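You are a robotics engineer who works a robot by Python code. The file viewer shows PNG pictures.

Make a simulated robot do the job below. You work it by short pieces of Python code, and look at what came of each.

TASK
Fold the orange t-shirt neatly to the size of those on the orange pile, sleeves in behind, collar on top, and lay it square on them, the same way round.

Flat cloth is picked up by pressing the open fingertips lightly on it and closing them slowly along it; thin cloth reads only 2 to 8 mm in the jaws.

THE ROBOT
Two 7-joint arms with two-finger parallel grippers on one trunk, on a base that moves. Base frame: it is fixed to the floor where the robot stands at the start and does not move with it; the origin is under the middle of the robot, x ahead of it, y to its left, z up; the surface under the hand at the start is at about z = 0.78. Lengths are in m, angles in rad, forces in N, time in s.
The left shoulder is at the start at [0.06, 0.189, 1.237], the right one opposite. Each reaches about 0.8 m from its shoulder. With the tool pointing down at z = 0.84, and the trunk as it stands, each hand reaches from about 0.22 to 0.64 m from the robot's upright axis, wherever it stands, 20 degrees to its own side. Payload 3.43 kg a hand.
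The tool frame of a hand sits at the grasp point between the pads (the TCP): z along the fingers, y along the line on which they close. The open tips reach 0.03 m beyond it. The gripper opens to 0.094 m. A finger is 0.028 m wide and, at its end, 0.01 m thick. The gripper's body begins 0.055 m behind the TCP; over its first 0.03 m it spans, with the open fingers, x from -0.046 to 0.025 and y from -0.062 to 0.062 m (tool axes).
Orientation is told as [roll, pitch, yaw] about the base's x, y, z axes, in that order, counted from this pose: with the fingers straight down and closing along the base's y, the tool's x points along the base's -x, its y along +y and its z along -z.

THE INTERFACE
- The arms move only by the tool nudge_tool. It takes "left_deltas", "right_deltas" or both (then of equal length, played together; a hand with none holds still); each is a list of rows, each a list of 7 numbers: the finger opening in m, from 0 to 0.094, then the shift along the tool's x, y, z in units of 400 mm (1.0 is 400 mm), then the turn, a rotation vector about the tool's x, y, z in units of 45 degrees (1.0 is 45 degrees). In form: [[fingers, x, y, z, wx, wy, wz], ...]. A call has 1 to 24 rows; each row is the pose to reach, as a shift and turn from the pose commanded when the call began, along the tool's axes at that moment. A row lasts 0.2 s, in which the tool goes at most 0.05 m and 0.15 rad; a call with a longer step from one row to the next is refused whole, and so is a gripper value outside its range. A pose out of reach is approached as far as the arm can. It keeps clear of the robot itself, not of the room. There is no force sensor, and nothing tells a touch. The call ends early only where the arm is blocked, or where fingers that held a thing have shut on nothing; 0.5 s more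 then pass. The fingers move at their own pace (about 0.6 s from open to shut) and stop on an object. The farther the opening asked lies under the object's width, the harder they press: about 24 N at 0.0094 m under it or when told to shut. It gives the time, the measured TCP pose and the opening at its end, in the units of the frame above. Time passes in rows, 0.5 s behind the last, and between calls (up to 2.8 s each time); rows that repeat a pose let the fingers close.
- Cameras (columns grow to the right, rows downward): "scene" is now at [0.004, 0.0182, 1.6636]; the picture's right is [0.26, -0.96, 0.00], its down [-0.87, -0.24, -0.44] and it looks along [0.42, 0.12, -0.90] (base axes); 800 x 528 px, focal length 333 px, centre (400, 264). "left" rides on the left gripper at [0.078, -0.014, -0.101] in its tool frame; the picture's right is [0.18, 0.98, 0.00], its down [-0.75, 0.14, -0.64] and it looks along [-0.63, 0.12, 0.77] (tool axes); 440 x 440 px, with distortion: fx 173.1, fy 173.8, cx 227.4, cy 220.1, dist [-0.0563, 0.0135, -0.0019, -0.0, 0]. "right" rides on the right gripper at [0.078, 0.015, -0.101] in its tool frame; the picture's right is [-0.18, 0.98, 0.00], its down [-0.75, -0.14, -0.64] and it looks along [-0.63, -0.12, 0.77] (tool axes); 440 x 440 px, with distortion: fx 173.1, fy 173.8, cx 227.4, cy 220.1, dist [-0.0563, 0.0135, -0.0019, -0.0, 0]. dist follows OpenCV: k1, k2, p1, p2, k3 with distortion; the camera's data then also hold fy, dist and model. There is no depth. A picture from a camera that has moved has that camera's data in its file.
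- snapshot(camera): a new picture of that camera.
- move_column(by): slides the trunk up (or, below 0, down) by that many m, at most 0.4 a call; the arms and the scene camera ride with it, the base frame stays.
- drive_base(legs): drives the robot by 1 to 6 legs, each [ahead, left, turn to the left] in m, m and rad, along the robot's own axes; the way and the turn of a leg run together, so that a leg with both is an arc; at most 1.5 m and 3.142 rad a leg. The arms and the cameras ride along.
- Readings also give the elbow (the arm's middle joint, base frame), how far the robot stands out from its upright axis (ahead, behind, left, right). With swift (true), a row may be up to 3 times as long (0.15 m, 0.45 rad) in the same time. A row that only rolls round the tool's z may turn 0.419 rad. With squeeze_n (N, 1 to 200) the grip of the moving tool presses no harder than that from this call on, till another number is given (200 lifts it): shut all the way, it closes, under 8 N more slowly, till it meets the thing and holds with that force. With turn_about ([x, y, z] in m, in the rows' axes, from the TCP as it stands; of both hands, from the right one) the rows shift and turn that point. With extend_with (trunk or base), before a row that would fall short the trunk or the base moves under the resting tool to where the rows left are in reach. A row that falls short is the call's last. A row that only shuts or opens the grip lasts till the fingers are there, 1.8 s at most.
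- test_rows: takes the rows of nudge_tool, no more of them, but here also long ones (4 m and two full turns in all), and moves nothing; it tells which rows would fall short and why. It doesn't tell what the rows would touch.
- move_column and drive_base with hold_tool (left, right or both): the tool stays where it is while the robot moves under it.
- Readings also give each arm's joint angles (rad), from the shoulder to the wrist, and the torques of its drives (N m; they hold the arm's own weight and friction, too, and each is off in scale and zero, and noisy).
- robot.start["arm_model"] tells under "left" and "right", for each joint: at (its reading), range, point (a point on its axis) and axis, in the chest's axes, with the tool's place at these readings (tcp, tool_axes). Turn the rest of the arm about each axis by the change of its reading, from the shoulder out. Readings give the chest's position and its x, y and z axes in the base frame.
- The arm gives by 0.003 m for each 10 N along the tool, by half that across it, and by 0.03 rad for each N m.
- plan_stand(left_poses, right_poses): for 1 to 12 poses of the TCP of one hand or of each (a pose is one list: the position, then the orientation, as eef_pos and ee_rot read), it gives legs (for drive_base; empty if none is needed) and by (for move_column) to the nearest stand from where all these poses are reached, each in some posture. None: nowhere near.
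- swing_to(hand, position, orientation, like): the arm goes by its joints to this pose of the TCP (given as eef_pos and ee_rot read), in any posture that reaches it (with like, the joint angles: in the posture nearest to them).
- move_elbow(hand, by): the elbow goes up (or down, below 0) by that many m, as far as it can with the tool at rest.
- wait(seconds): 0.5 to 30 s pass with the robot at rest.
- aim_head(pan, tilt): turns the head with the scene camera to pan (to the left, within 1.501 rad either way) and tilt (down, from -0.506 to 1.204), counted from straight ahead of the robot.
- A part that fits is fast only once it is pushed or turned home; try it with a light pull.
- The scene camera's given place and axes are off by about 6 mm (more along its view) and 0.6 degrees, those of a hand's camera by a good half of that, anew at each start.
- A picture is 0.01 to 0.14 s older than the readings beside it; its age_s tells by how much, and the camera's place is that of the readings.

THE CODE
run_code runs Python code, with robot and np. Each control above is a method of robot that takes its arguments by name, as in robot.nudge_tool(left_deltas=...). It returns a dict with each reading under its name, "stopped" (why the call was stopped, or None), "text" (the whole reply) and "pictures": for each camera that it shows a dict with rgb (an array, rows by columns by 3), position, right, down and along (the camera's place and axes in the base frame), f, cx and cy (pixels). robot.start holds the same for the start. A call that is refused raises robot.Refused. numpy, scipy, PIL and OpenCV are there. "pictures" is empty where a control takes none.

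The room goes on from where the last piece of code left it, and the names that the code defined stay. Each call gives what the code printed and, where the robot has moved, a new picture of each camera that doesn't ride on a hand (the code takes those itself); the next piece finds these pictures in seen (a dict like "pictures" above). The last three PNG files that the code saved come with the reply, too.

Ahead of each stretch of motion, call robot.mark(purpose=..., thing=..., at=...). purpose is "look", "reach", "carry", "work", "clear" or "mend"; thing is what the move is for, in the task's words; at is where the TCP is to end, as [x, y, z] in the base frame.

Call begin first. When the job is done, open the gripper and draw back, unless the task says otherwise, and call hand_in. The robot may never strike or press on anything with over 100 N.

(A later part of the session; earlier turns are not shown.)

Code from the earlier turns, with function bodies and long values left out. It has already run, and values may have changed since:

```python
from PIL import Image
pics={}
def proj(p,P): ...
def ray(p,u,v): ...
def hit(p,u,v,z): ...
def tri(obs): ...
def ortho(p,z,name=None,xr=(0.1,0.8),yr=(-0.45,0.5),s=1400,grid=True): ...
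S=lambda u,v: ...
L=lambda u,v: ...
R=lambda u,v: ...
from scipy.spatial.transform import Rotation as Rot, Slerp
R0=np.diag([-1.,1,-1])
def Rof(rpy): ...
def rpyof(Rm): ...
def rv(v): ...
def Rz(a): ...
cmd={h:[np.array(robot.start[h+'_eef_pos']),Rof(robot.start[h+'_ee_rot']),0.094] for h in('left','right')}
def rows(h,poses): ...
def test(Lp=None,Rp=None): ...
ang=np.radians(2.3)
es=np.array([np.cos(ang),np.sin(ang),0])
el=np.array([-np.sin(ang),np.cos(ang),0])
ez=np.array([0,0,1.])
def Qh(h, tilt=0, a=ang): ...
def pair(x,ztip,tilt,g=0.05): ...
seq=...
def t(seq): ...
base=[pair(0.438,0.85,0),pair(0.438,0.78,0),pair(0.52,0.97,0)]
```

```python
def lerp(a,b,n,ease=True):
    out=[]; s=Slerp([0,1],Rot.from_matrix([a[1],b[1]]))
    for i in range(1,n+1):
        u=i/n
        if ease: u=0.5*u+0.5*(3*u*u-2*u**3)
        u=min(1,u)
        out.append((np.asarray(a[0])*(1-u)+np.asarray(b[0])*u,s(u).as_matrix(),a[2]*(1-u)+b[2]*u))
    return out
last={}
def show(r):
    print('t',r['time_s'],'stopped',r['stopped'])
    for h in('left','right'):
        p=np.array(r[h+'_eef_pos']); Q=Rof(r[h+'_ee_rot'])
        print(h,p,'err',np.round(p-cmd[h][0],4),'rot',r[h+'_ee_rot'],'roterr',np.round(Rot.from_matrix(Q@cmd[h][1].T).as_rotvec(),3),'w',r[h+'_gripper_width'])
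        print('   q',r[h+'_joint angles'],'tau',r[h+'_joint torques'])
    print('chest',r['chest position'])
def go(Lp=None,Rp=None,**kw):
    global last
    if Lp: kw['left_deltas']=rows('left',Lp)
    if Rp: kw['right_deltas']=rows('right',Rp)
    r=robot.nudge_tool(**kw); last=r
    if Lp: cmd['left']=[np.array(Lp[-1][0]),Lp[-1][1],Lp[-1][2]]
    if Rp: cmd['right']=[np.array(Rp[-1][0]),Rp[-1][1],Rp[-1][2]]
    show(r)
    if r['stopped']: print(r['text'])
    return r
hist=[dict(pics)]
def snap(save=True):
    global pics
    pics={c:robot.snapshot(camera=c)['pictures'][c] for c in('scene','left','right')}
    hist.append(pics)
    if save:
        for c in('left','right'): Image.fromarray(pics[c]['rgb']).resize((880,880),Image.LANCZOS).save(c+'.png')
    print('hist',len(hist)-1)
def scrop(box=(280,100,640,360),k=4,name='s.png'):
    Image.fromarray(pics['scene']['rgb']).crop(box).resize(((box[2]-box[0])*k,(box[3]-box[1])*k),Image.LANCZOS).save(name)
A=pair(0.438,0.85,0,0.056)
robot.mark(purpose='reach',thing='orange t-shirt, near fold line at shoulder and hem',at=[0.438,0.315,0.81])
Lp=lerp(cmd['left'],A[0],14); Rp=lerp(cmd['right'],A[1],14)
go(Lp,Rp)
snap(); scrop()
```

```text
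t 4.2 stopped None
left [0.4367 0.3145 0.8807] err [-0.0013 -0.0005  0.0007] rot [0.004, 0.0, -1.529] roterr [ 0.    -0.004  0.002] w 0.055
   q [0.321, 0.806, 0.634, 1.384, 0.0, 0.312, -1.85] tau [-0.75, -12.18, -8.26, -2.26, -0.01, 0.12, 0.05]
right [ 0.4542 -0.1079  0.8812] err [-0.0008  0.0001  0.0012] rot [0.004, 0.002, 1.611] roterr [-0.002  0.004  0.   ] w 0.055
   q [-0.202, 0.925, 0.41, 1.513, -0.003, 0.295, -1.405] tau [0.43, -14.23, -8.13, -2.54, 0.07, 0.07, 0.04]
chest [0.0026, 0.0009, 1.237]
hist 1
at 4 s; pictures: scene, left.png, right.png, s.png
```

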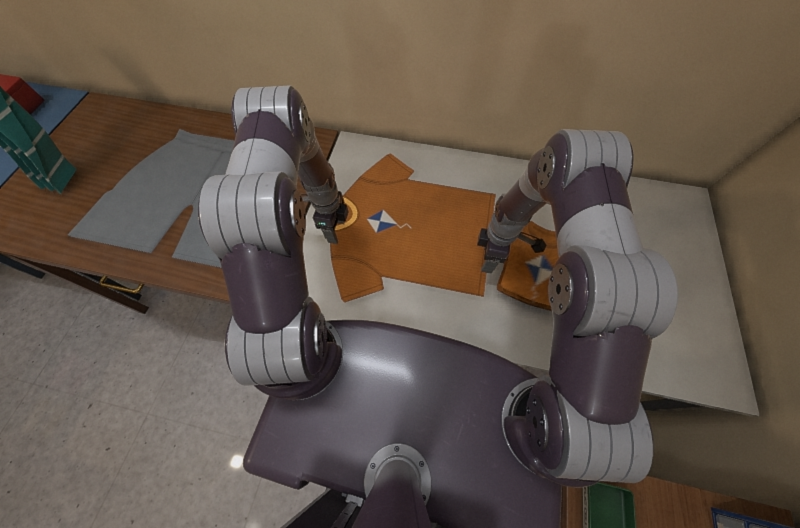

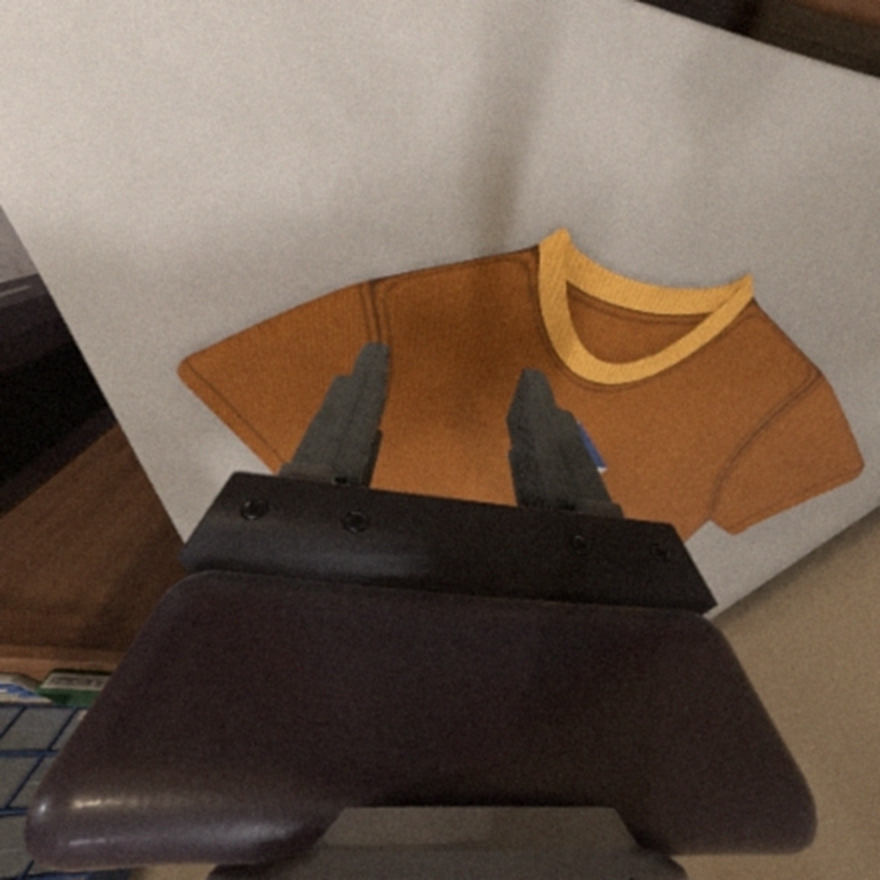

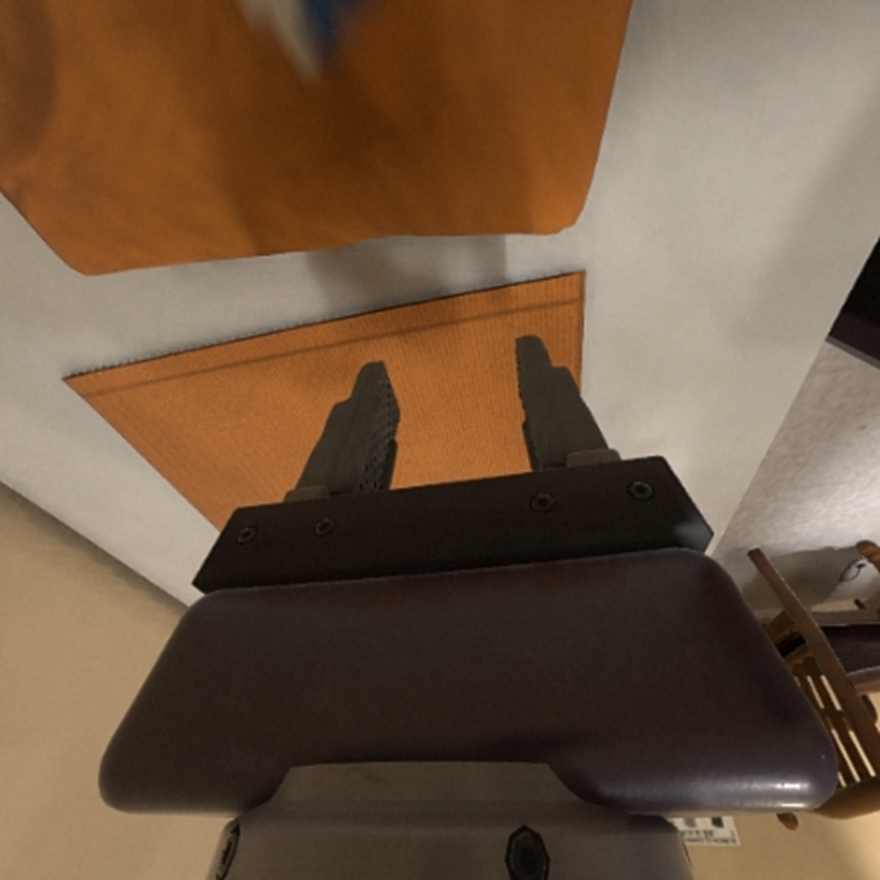

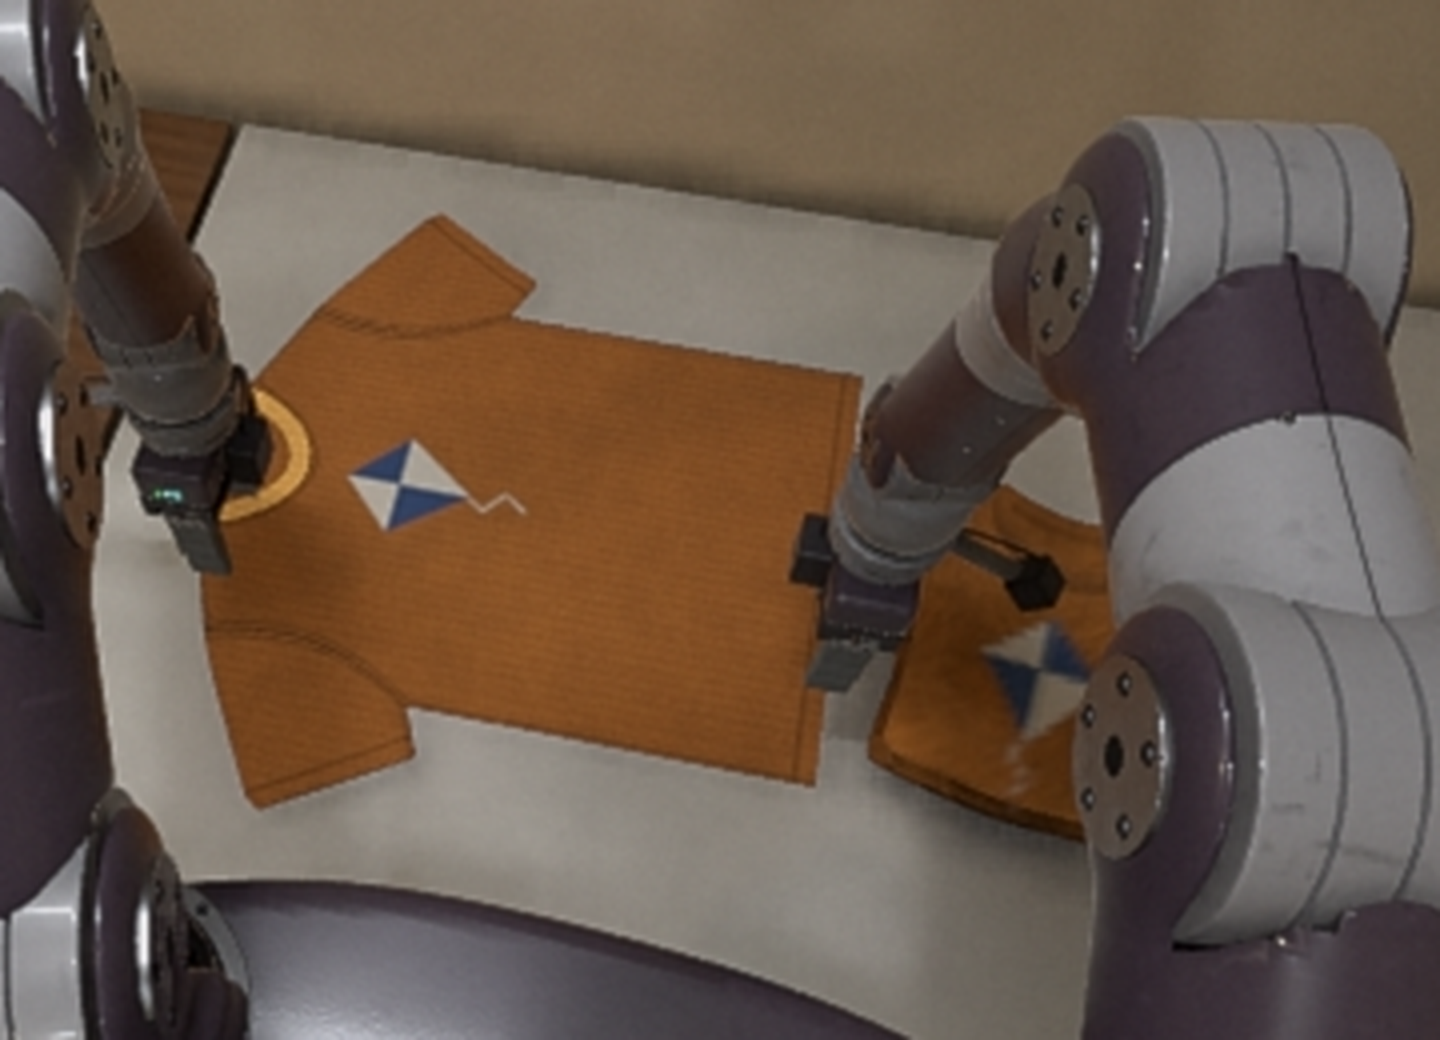

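```python
from scipy.optimize import least_squares
def Sx(i,u,v): return (i,'scene',280+u/4-0.375,100+v/4-0.375)
def Lx(i,u,v): return (i,'left',u/2-0.25,v/2-0.25)
def Rx(i,u,v): return (i,'right',u/2-0.25,v/2-0.25)
obs=dict(
 hemN=[Sx(1,815,786),Lx(0,26,239),Rx(0,391,293),Rx(1,585,270)],
 hemF=[Sx(1,862,377),Lx(0,168,490),Rx(1,62,379)],
 slvNA=[Sx(1,258,808),Lx(0,415,170),Rx(0,772,78)],
 slvNB=[Sx(1,415,755),Lx(0,306,235),Rx(0,642,193)],
 pitN=[Sx(1,408,707),Lx(0,326,275),Rx(0,654,231)],
 kite=[Sx(1,402,484),Lx(0,376,424),Rx(0,677,370)],
 kiteT=[Sx(1,348,478),Lx(0,406,428),Rx(0,707,365)],
 kiteB=[Sx(1,468,497),Lx(0,334,419)],
 shN=[Sx(1,206,627),Lx(0,479,323),Rx(0,807,226),Lx(1,372,281)],
 shF=[Sx(1,319,312),Lx(1,822,372)],
 pitF=[Sx(1,513,316),Lx(1,711,521)],
 slvFB=[Sx(1,537,286),Lx(1,736,535)],
 slvFA=[Sx(1,440,213),Lx(1,865,466)],
 neckN=[Lx(0,498,398),Rx(0,816,302),Lx(1,566,228)],
 neckF=[Lx(0,481,466),Rx(0,780,390),Lx(1,752,275),Sx(0,231,393)],
)
def corr(p,e):
    B=np.stack([p['right'],p['down'],p['along']],1)
    B2=B@rv(e[:3]); q=dict(p); q['right'],q['down'],q['along']=B2.T; q['position']=p['position']+B@e[3:6]
    return q
names=list(obs); cams=['scene','left','right']
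def unpack(x): return {c:x[6*i:6*i+6] for i,c in enumerate(cams)},x[18],x[19:].reshape(-1,2)
def res(x):
    E,z,P=unpack(x); r=[]
    for n,pt in zip(names,P):
        for i,c,u,v in obs[n]: r+=list((proj(corr(hist[i][c],E[c]),[pt[0],pt[1],z])-[u,v])/0.7)
    for c in cams:
        k=1 if c=='scene' else 0.6
        r+=list(E[c][:3]/(0.0105*k))+list(E[c][3:]/(0.006*k))
    return np.array(r)
x0=np.r_[np.zeros(18),0.783,np.array([hit(hist[obs[n][0][0]][obs[n][0][1]],*obs[n][0][2:],0.783)[:2] for n in names]).ravel()]
sol=least_squares(res,x0,loss='soft_l1'); E,zt,P=unpack(sol.x); PT=dict(zip(names,P))
cov=np.linalg.inv(sol.jac.T@sol.jac)
print('z',zt,np.sqrt(cov[18,18]),'rms',np.sqrt(np.mean(sol.fun**2)))
for c in cams: print(c,np.round(E[c],4))
for n in names: print(n,np.round(PT[n],4))
C=lambda c,i=-1:corr(hist[i][c],E[c])
ortho(C('left'),zt,'a.png',xr=(0.22,0.85),yr=(0.15,0.42),s=2000)
ortho(C('scene'),zt,'b.png',xr=(0.2,0.9),yr=(-0.4,0.45),s=1500)
Image.fromarray(pics['right']['rgb']).crop((150,110,310,190)).resize((1440,720),Image.LANCZOS).save('c.png')
```

```text
z 0.7797107465377661 0.003216913964438525 rms 0.7446157140048899
scene [-0.004   0.0028  0.0127  0.0031  0.0018  0.0057]
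left [ 0.0046  0.0054  0.008  -0.0006  0.001   0.0021]
right [-0.0096 -0.0023  0.0025  0.0009  0.0019 -0.0022]
hemN [ 0.3767 -0.1249]
hemF [ 0.7347 -0.1108]
slvNA [0.2641 0.2462]
slvNB [0.3294 0.1491]
pitN [0.3645 0.1656]
kite [0.5431 0.2228]
kiteT [0.5414 0.2631]
kiteB [0.5452 0.1677]
shN [0.3874 0.3272]
shF [0.6914 0.3384]
pitF [0.7276 0.1787]
slvFB [0.7684 0.1666]
slvFA [0.8184 0.2706]
neckN [0.4807 0.3749]
neckF [0.595  0.3788]
at 4 s; pictures: a.png, b.png, c.png
```

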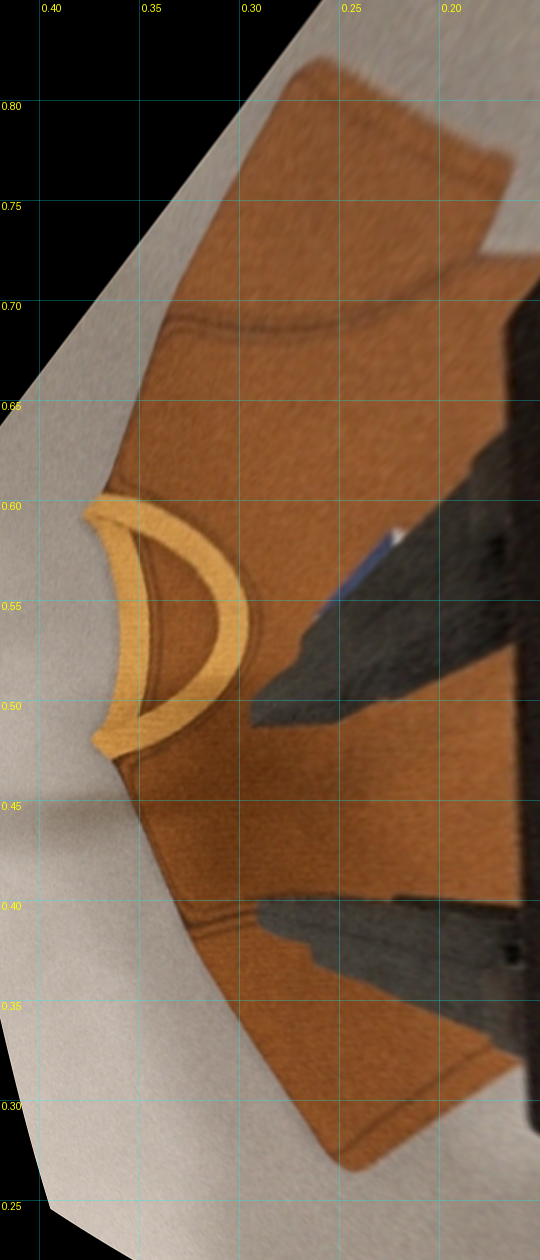

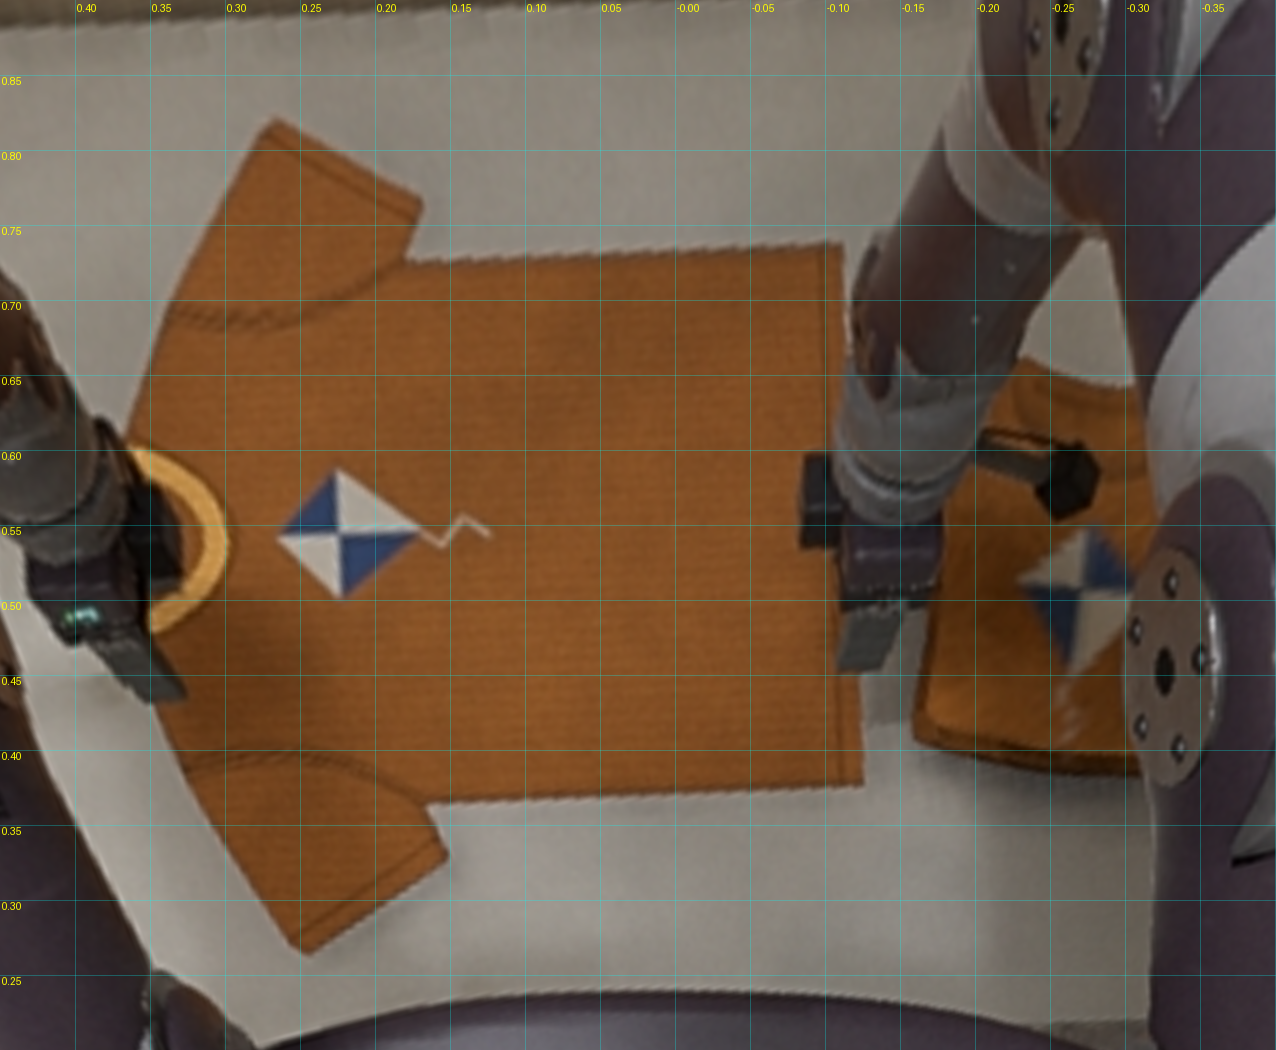

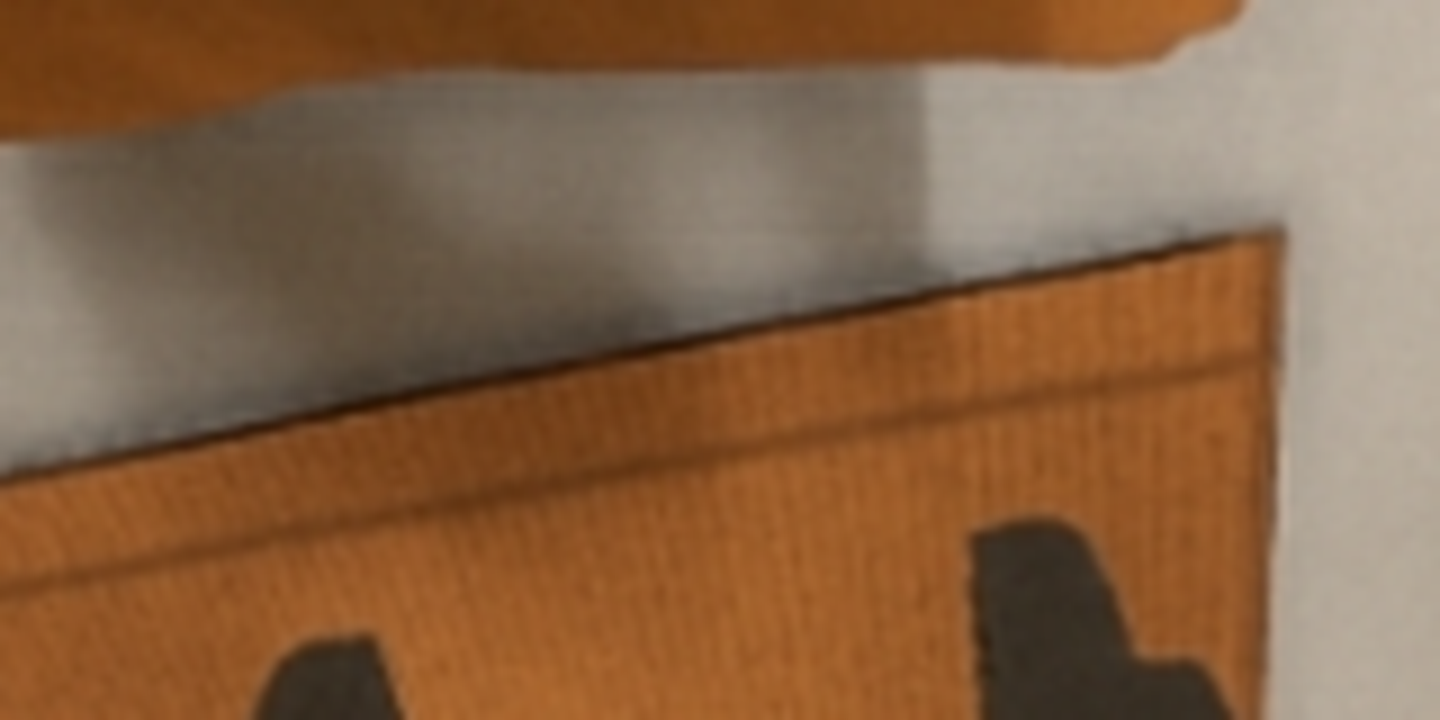

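```python
QL=Qh('left');QR=Qh('right')
gL=np.array([0.443,0.315,0.810]); gR=np.array([0.458,-0.104,0.810])
def dn(h,p,Q,g):
    return lerp(cmd[h],(p+[0,0,0.012],Q,g),4)+lerp((p+[0,0,0.012],Q,g),(p,Q,g),3,False)
robot.mark(purpose='reach',thing='orange t-shirt, near fold line at shoulder and hem',at=list(gL))
go(dn('left',gL,QL,0.056),dn('right',gR,QR,0.056))
snap()
```

```text
t 6.0 stopped None
left [0.4421 0.3146 0.8115] err [-0.0009 -0.0004  0.0015] rot [0.002, 0.0, -1.529] roterr [ 0.    -0.002  0.002] w 0.055
   q [0.318, 1.042, 0.616, 1.208, -0.002, 0.271, -1.845] tau [-0.49, -13.69, -7.28, -1.77, -0.06, 0.0, 0.06]
right [ 0.4572 -0.1043  0.811 ] err [-0.0008 -0.0003  0.001 ] rot [0.0, 0.001, 1.611] roterr [-0.001 -0.     0.   ] w 0.055
   q [-0.209, 1.145, 0.41, 1.34, -0.005, 0.244, -1.396] tau [0.53, -15.06, -7.63, -1.81, 0.06, -0.14, 0.05]
chest [0.0029, 0.001, 1.237]
hist 2
at 6 s; pictures: scene, left.png, right.png
```

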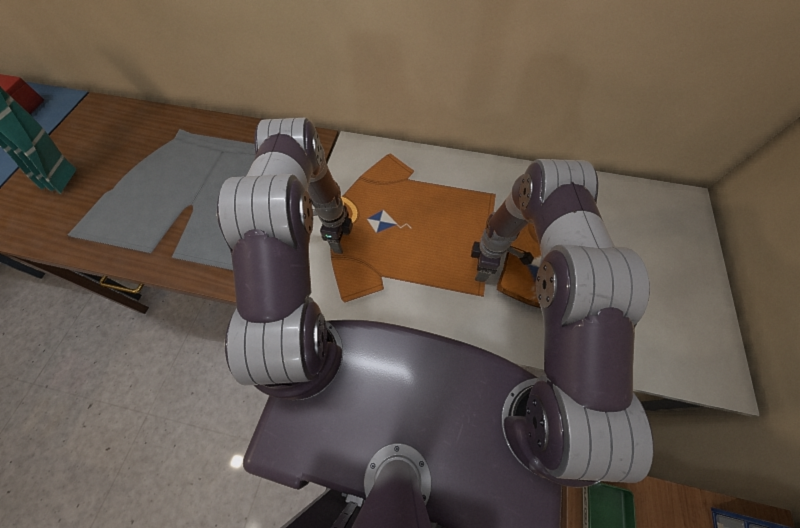

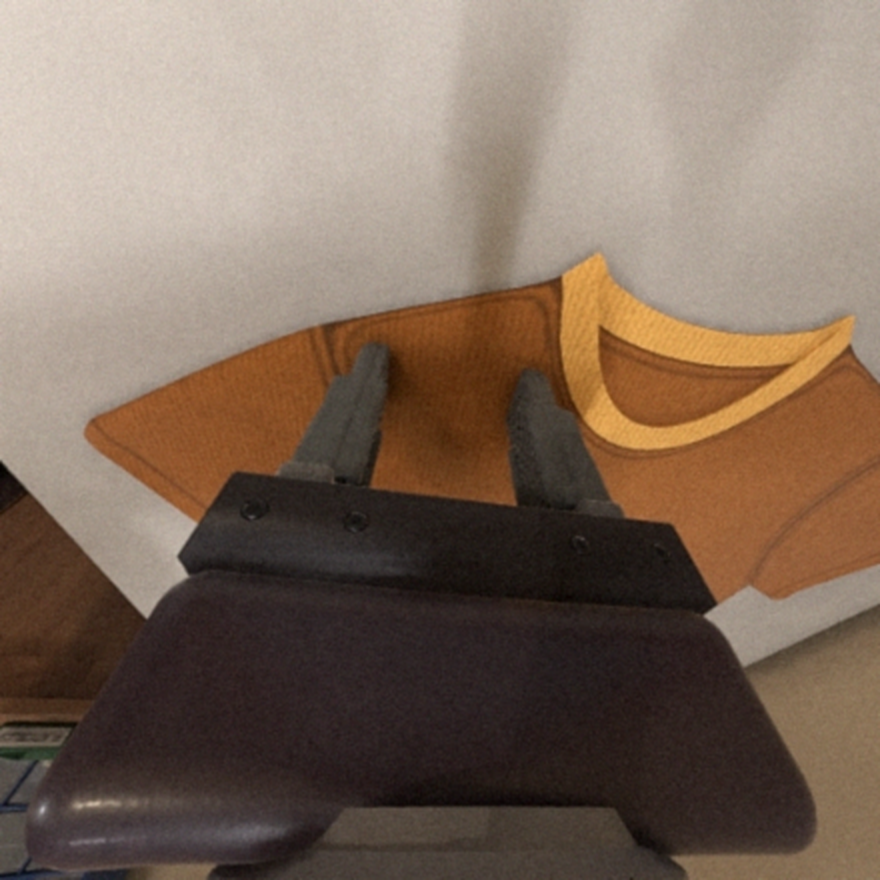

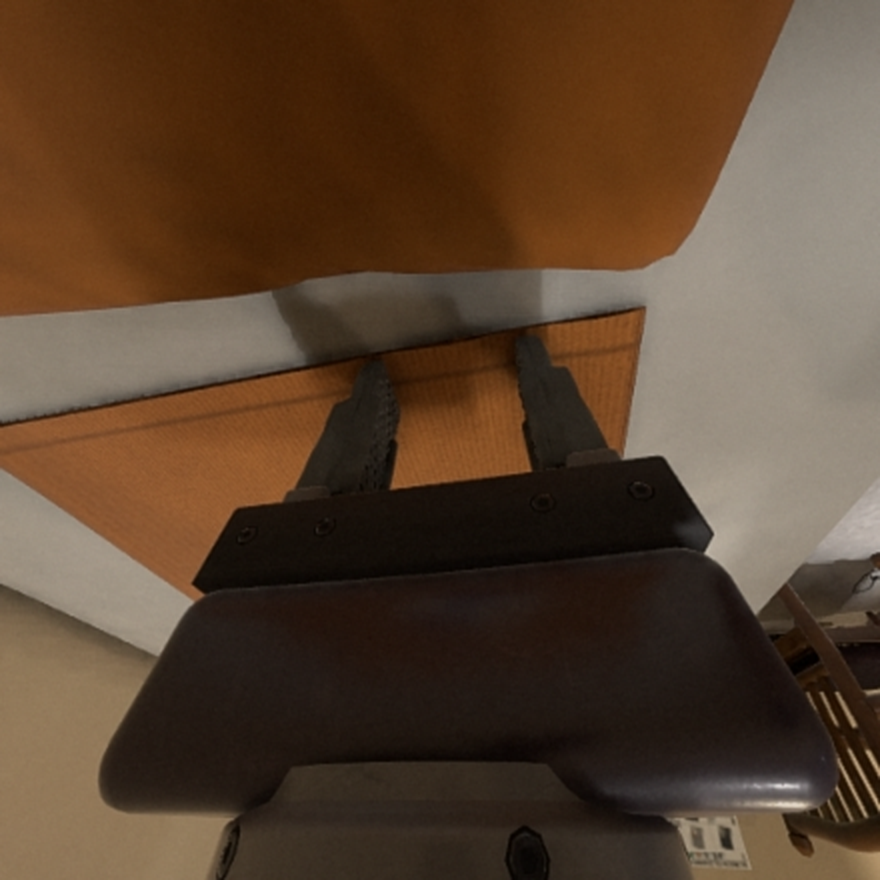

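```python
obs['hemN'].append(Rx(2,646,307)); obs['shN'].append(Lx(2,322,324)); obs['neckN'].append(Lx(2,601,251)); obs['neckF'].append(Lx(2,855,315)); obs['pitF'].append(Lx(2,751,585))
sol=least_squares(res,sol.x,loss='soft_l1'); E,zt,P=unpack(sol.x); PT=dict(zip(names,P))
cov=np.linalg.inv(sol.jac.T@sol.jac)
print('z',zt,np.sqrt(cov[18,18]),'rms',np.sqrt(np.mean(sol.fun**2)))
for c in cams: print(c,np.round(E[c],4))
for n in('hemN','shN','neckN','neckF'):
    c='right' if n=='hemN' else 'left'
    print(n,np.round(PT[n],4),tri([(C(c,i),u,v) for i,cc,u,v in obs[n] if cc==c and i>0]))
for h in('left','right'):
    p=np.array(last[h+'_eef_pos']);Q=Rof(last[h+'_ee_rot'])
    print(h,[np.round(proj(C(h),p+Q@[a,b,0.03])*2) for a in(0.014,0.007) for b in(-0.0275,0.0275)])
Image.fromarray(pics['right']['rgb']).crop((150,130,330,230)).resize((1440,800),Image.LANCZOS).save('c.png')
Image.fromarray(pics['left']['rgb']).crop((140,120,320,220)).resize((1440,800),Image.LANCZOS).save('b.png')
```

```text
z 0.7785138256753381 0.003005608812088988 rms 0.8106724786175846
scene [-0.0031  0.0026  0.0118  0.0031  0.0033  0.0034]
left [0.0068 0.0057 0.0063 0.0003 0.0013 0.0017]
right [-0.0122 -0.002   0.0018  0.0006  0.0004 -0.0028]
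hemN [ 0.3766 -0.1257] (array([ 0.37675497, -0.12574811,  0.77891782]), [array([-0.,  0.]), array([ 0., -0.])])
shN [0.3866 0.3277] (array([0.38783057, 0.32946309, 0.78392513]), [array([-0.6, -0.8]), array([0.9, 1.1])])
neckN [0.4812 0.376 ] (array([0.48741467, 0.37460949, 0.76350106]), [array([ 0.1, -0.1]), array([-0.1,  0.2])])
neckF [0.5957 0.3801] (array([0.59950756, 0.37994868, 0.7749826 ]), [array([ 0.1, -0.2]), array([-0.2,  0.2])])
left [array([392., 342.]), array([525., 364.]), array([391., 358.]), array([520., 379.])]
right [array([384., 364.]), array([512., 341.]), array([388., 378.]), array([513., 357.])]
at 6 s; pictures: c.png, b.png
```

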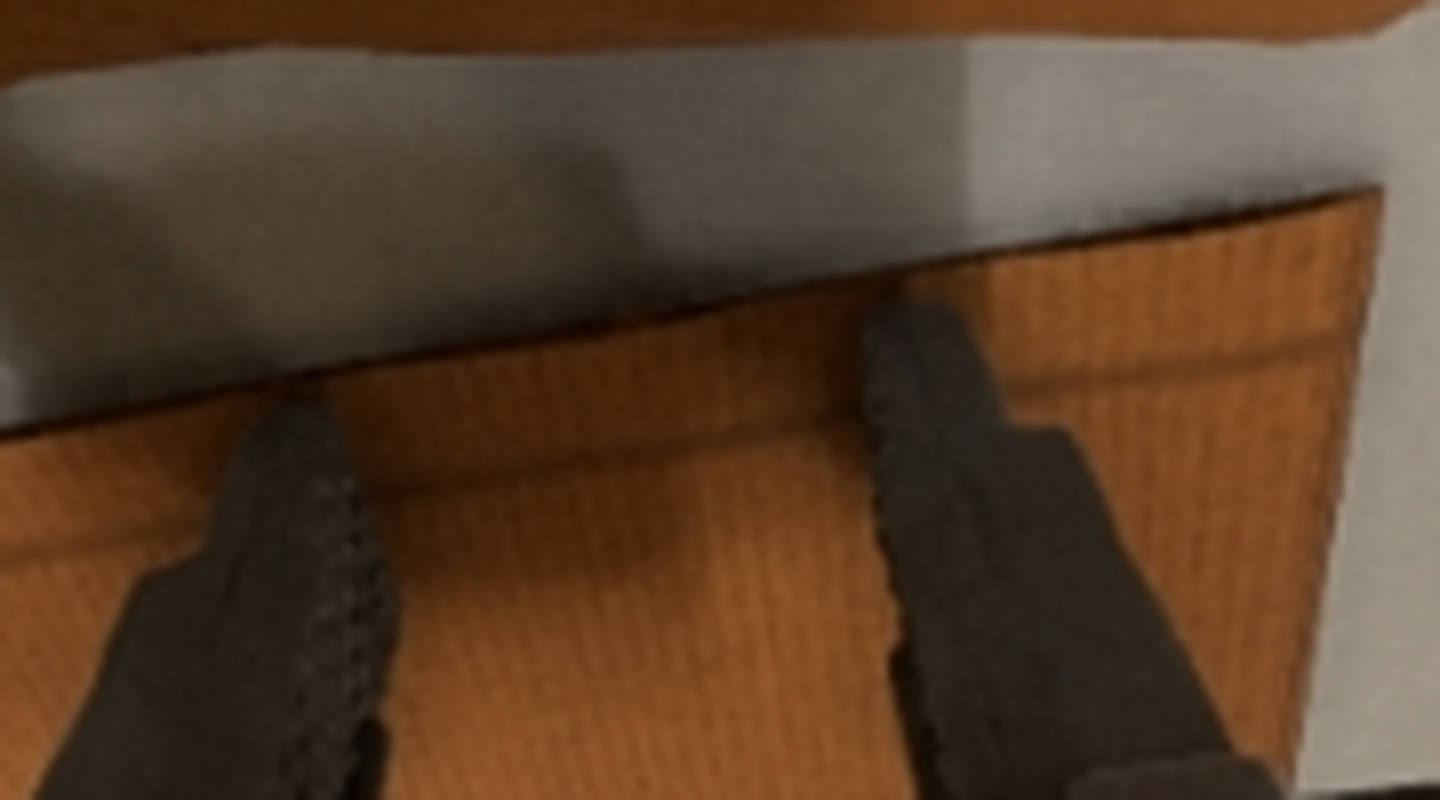

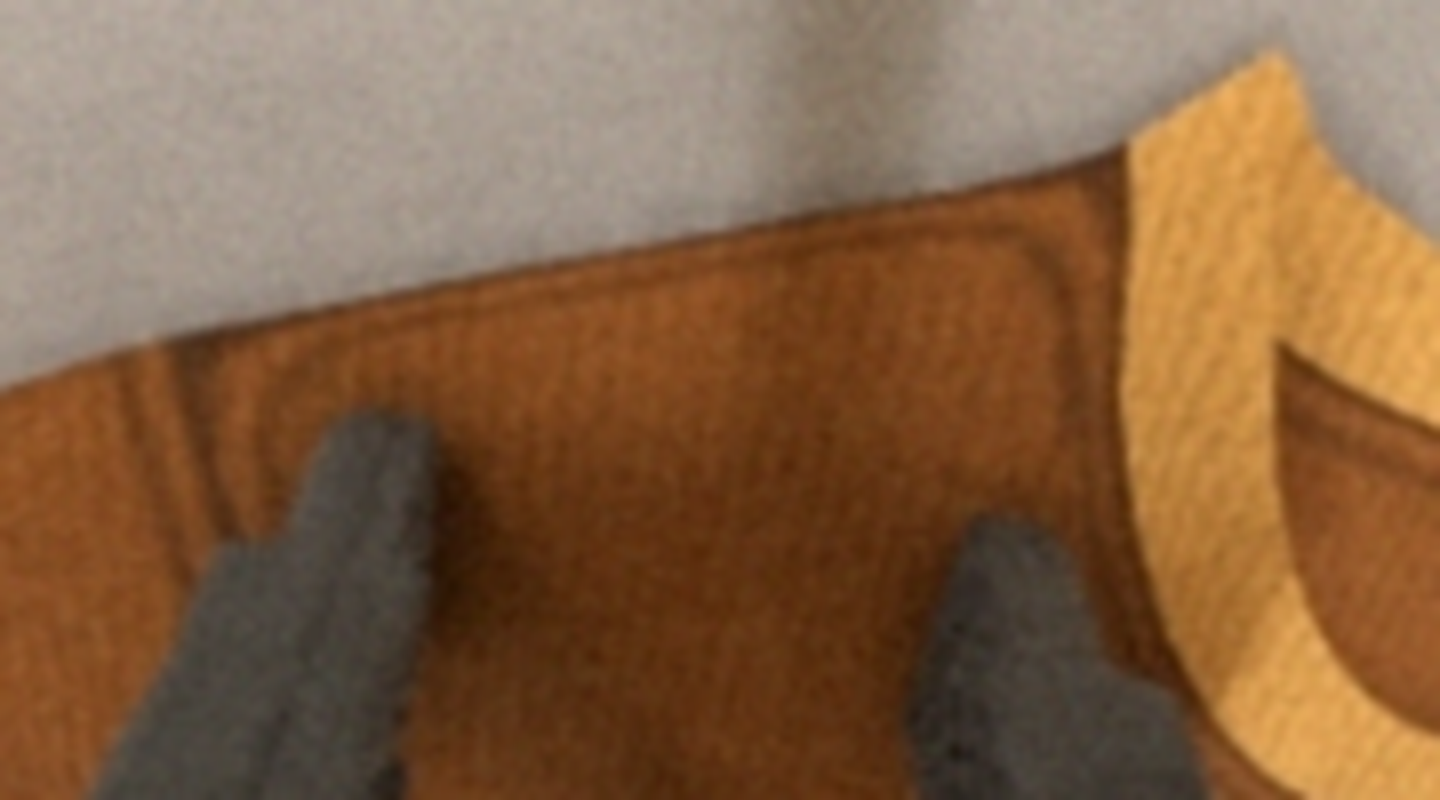

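```python
gL[2]=0.806; gR[2]=0.806
go(lerp(cmd['left'],(gL,QL,0.056),2,False),lerp(cmd['right'],(gR,QR,0.056),2,False))
snap(False)
def hz():
    a=Image.fromarray(pics['left']['rgb']).crop((120,90,340,260)).resize((880,680),Image.LANCZOS)
    b=Image.fromarray(pics['right']['rgb']).crop((120,90,340,260)).resize((880,680),Image.LANCZOS)
    I=Image.new('RGB',(1760,680)); I.paste(a,(0,0)); I.paste(b,(880,0)); I.save('hz.png')
hz()
```

```text
t 6.8 stopped None
left [0.4418 0.3141 0.8094] err [-0.0012 -0.0009  0.0034] rot [0.002, 0.002, -1.527] roterr [ 0.002 -0.002  0.004] w 0.0551
   q [0.316, 1.054, 0.613, 1.199, -0.002, 0.272, -1.843] tau [-1.27, -11.58, -6.8, -1.7, 0.05, -0.03, 0.08]
right [ 0.4576 -0.1043  0.8095] err [-0.0004 -0.0003  0.0035] rot [0.0, 0.001, 1.611] roterr [-0.001 -0.     0.   ] w 0.055
   q [-0.209, 1.154, 0.407, 1.33, -0.005, 0.251, -1.396] tau [0.45, -12.61, -7.0, -2.1, 0.09, -0.19, 0.03]
chest [0.0015, 0.0006, 1.237]
hist 3
at 7 s; pictures: scene, hz.png
```

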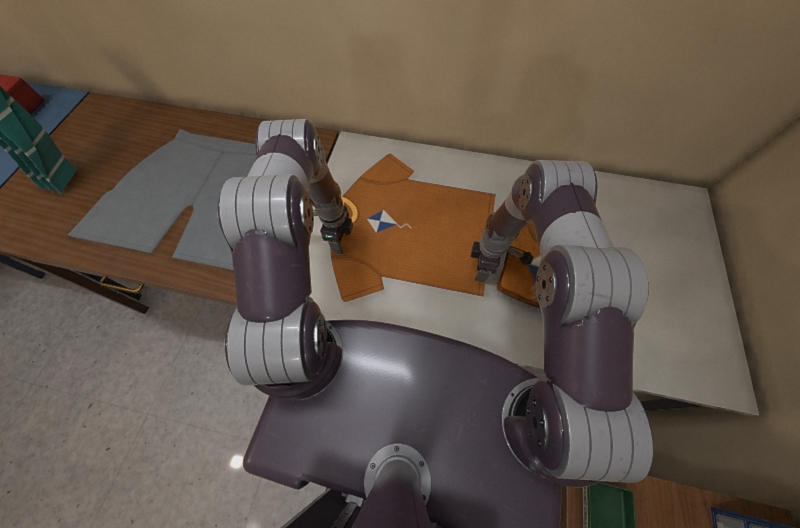

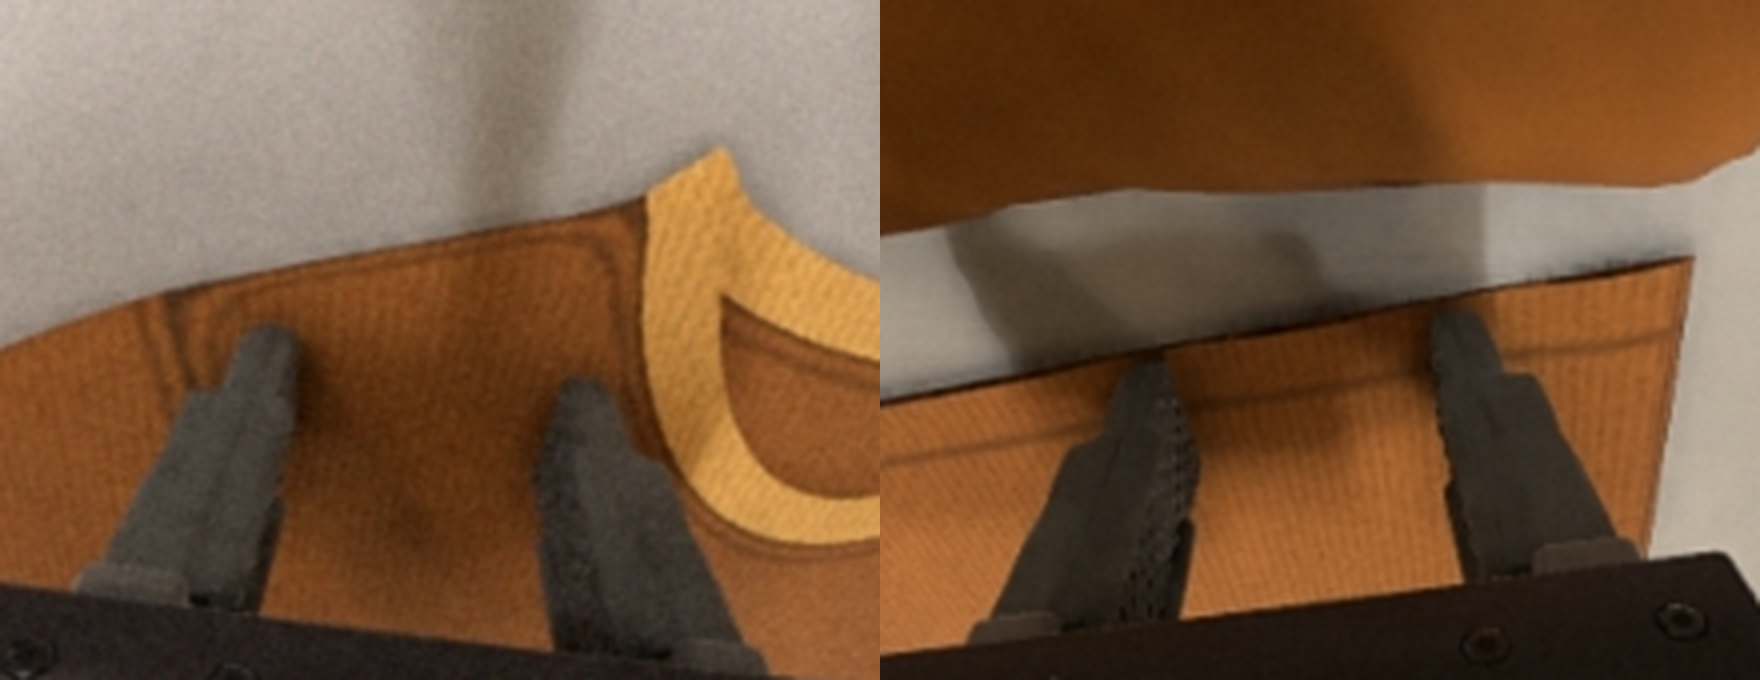

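```python
robot.mark(purpose='work',thing='orange t-shirt: pinch the near fold line',at=list(gL))
ws=[0.050,0.044,0.038,0.032,0.026,0.020,0.014,0.0,0.0]
go([(gL,QL,w) for w in ws],[(gR,QR,w) for w in ws])
snap(False);hz();scrop()
```

```text
t 20.1 stopped None
left [0.4422 0.3142 0.8095] err [-0.0008 -0.0008  0.0035] rot [0.003, 0.003, -1.531] roterr [ 0.003 -0.003 -0.   ] w 0.0059
   q [0.316, 1.054, 0.613, 1.197, -0.009, 0.272, -1.836] tau [-0.39, -11.64, -6.65, -1.78, 0.01, -0.09, 0.0]
right [ 0.458  -0.1041  0.8094] err [ 0.     -0.0001  0.0034] rot [0.004, 0.0, 1.611] roterr [-0.     0.004  0.   ] w 0.0072
   q [-0.208, 1.155, 0.405, 1.326, 0.007, 0.257, -1.41] tau [0.92, -12.77, -6.82, -1.86, 0.02, -0.31, -0.04]
chest [0.0013, 0.0009, 1.2368]
hist 4
at 20 s; pictures: scene, hz.png, s.png
```

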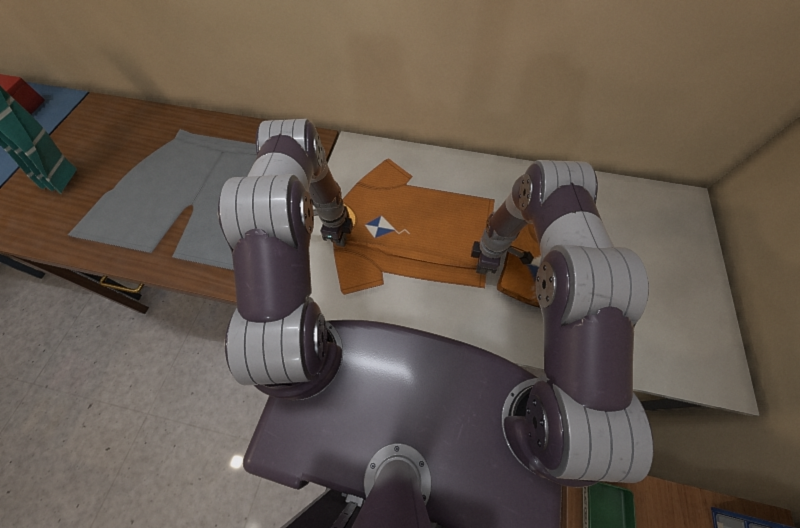

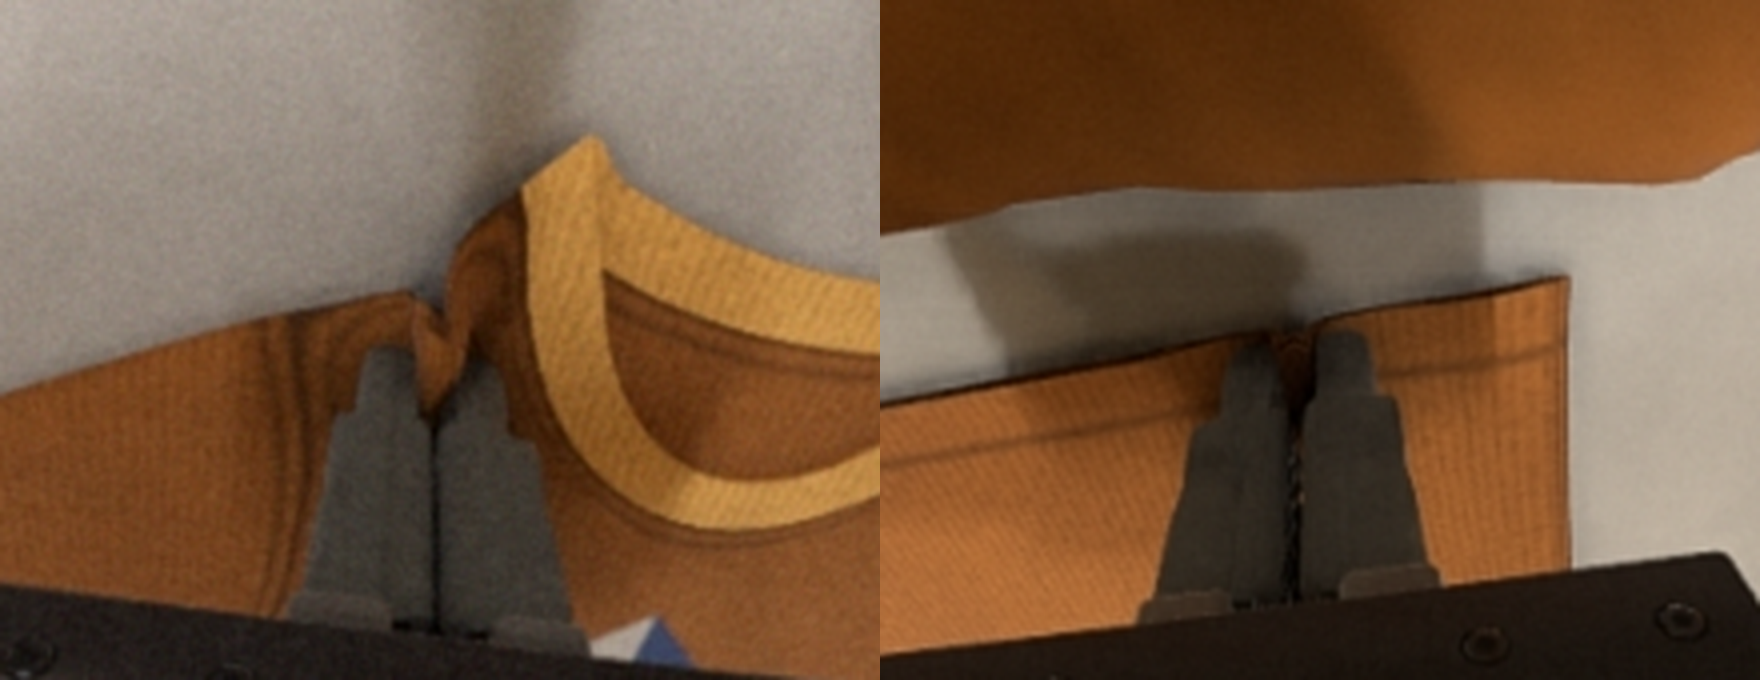

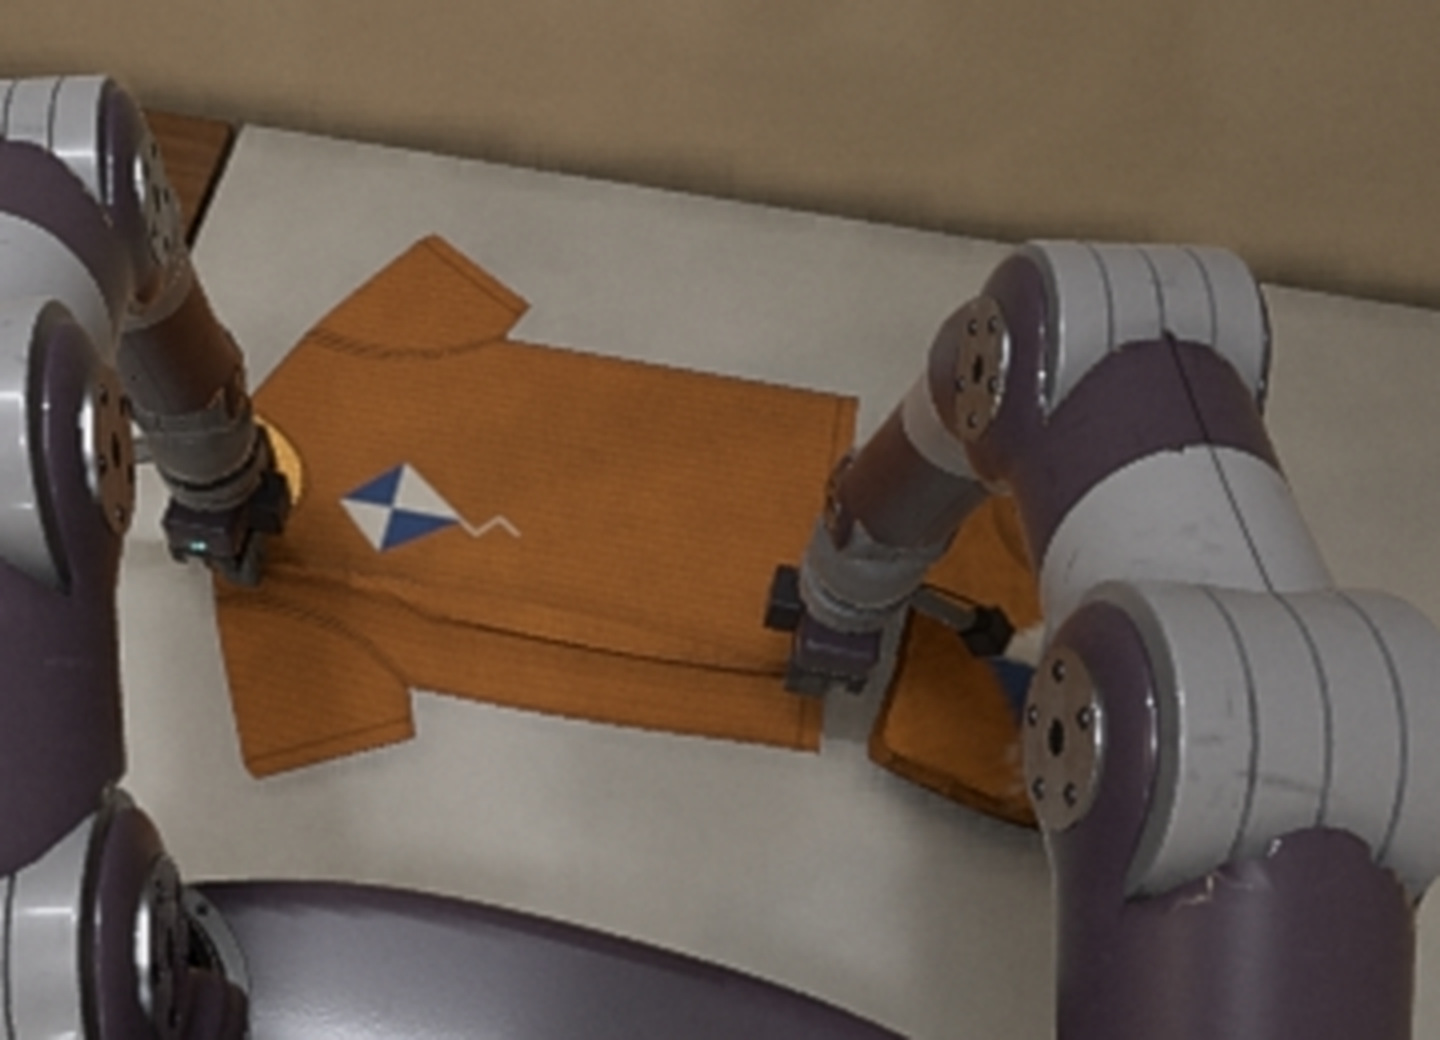

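```python
def spline(way,n,ease=True):
    # way: list of 3-vectors; smooth path by arc length
    from scipy.interpolate import PchipInterpolator
    W=np.array(way,float); d=np.r_[0,np.cumsum(np.linalg.norm(np.diff(W,axis=0),axis=1))]
    f=PchipInterpolator(d,W); u=np.arange(1,n+1)/n
    if ease: u=0.4*u+0.6*(3*u*u-2*u**3)
    return f(u*d[-1]),u
def both(way,n,spread=0.0,g=0.0):
    Pp,u=spline([[0,0,0]]+way,n)
    Lp=[(cmd['left'][0]+p[0]*es+p[1]*el+p[2]*ez+el*spread*min(1,3*k),cmd['left'][1],g) for p,k in zip(Pp,u)]
    Rp=[(cmd['right'][0]+p[0]*es+p[1]*el+p[2]*ez-el*spread*min(1,3*k),cmd['right'][1],g) for p,k in zip(Pp,u)]
    return Lp,Rp
Lp,Rp=both([[0.004,0,0.03],[0.045,0,0.12],[0.085,0,0.195]],14,spread=0.002)
robot.mark(purpose='work',thing='orange t-shirt: lift the near fold line',at=list(Lp[-1][0]))
go(Lp,Rp)
snap();scrop()
```

```text
t 23.4 stopped None
left [0.5272 0.3193 1.0026] err [-0.0007 -0.0011  0.0016] rot [0.002, 0.002, -1.532] roterr [ 0.002 -0.002 -0.001] w 0.0057
   q [0.272, 0.77, 0.396, 1.216, -0.002, 0.754, -1.803] tau [0.1, -14.0, -9.76, -3.8, -0.13, 0.12, 0.07]
right [ 0.5422 -0.1032  1.002 ] err [-0.0008 -0.0006  0.001 ] rot [0.002, -0.002, 1.611] roterr [0.002 0.002 0.   ] w 0.0072
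   q [-0.175, 0.871, 0.209, 1.314, 0.002, 0.745, -1.438] tau [0.81, -15.99, -9.34, -3.7, -0.09, -0.08, 0.04]
chest [0.0031, 0.0009, 1.2368]
hist 5
at 23 s; pictures: scene, left.png, right.png, s.png
```

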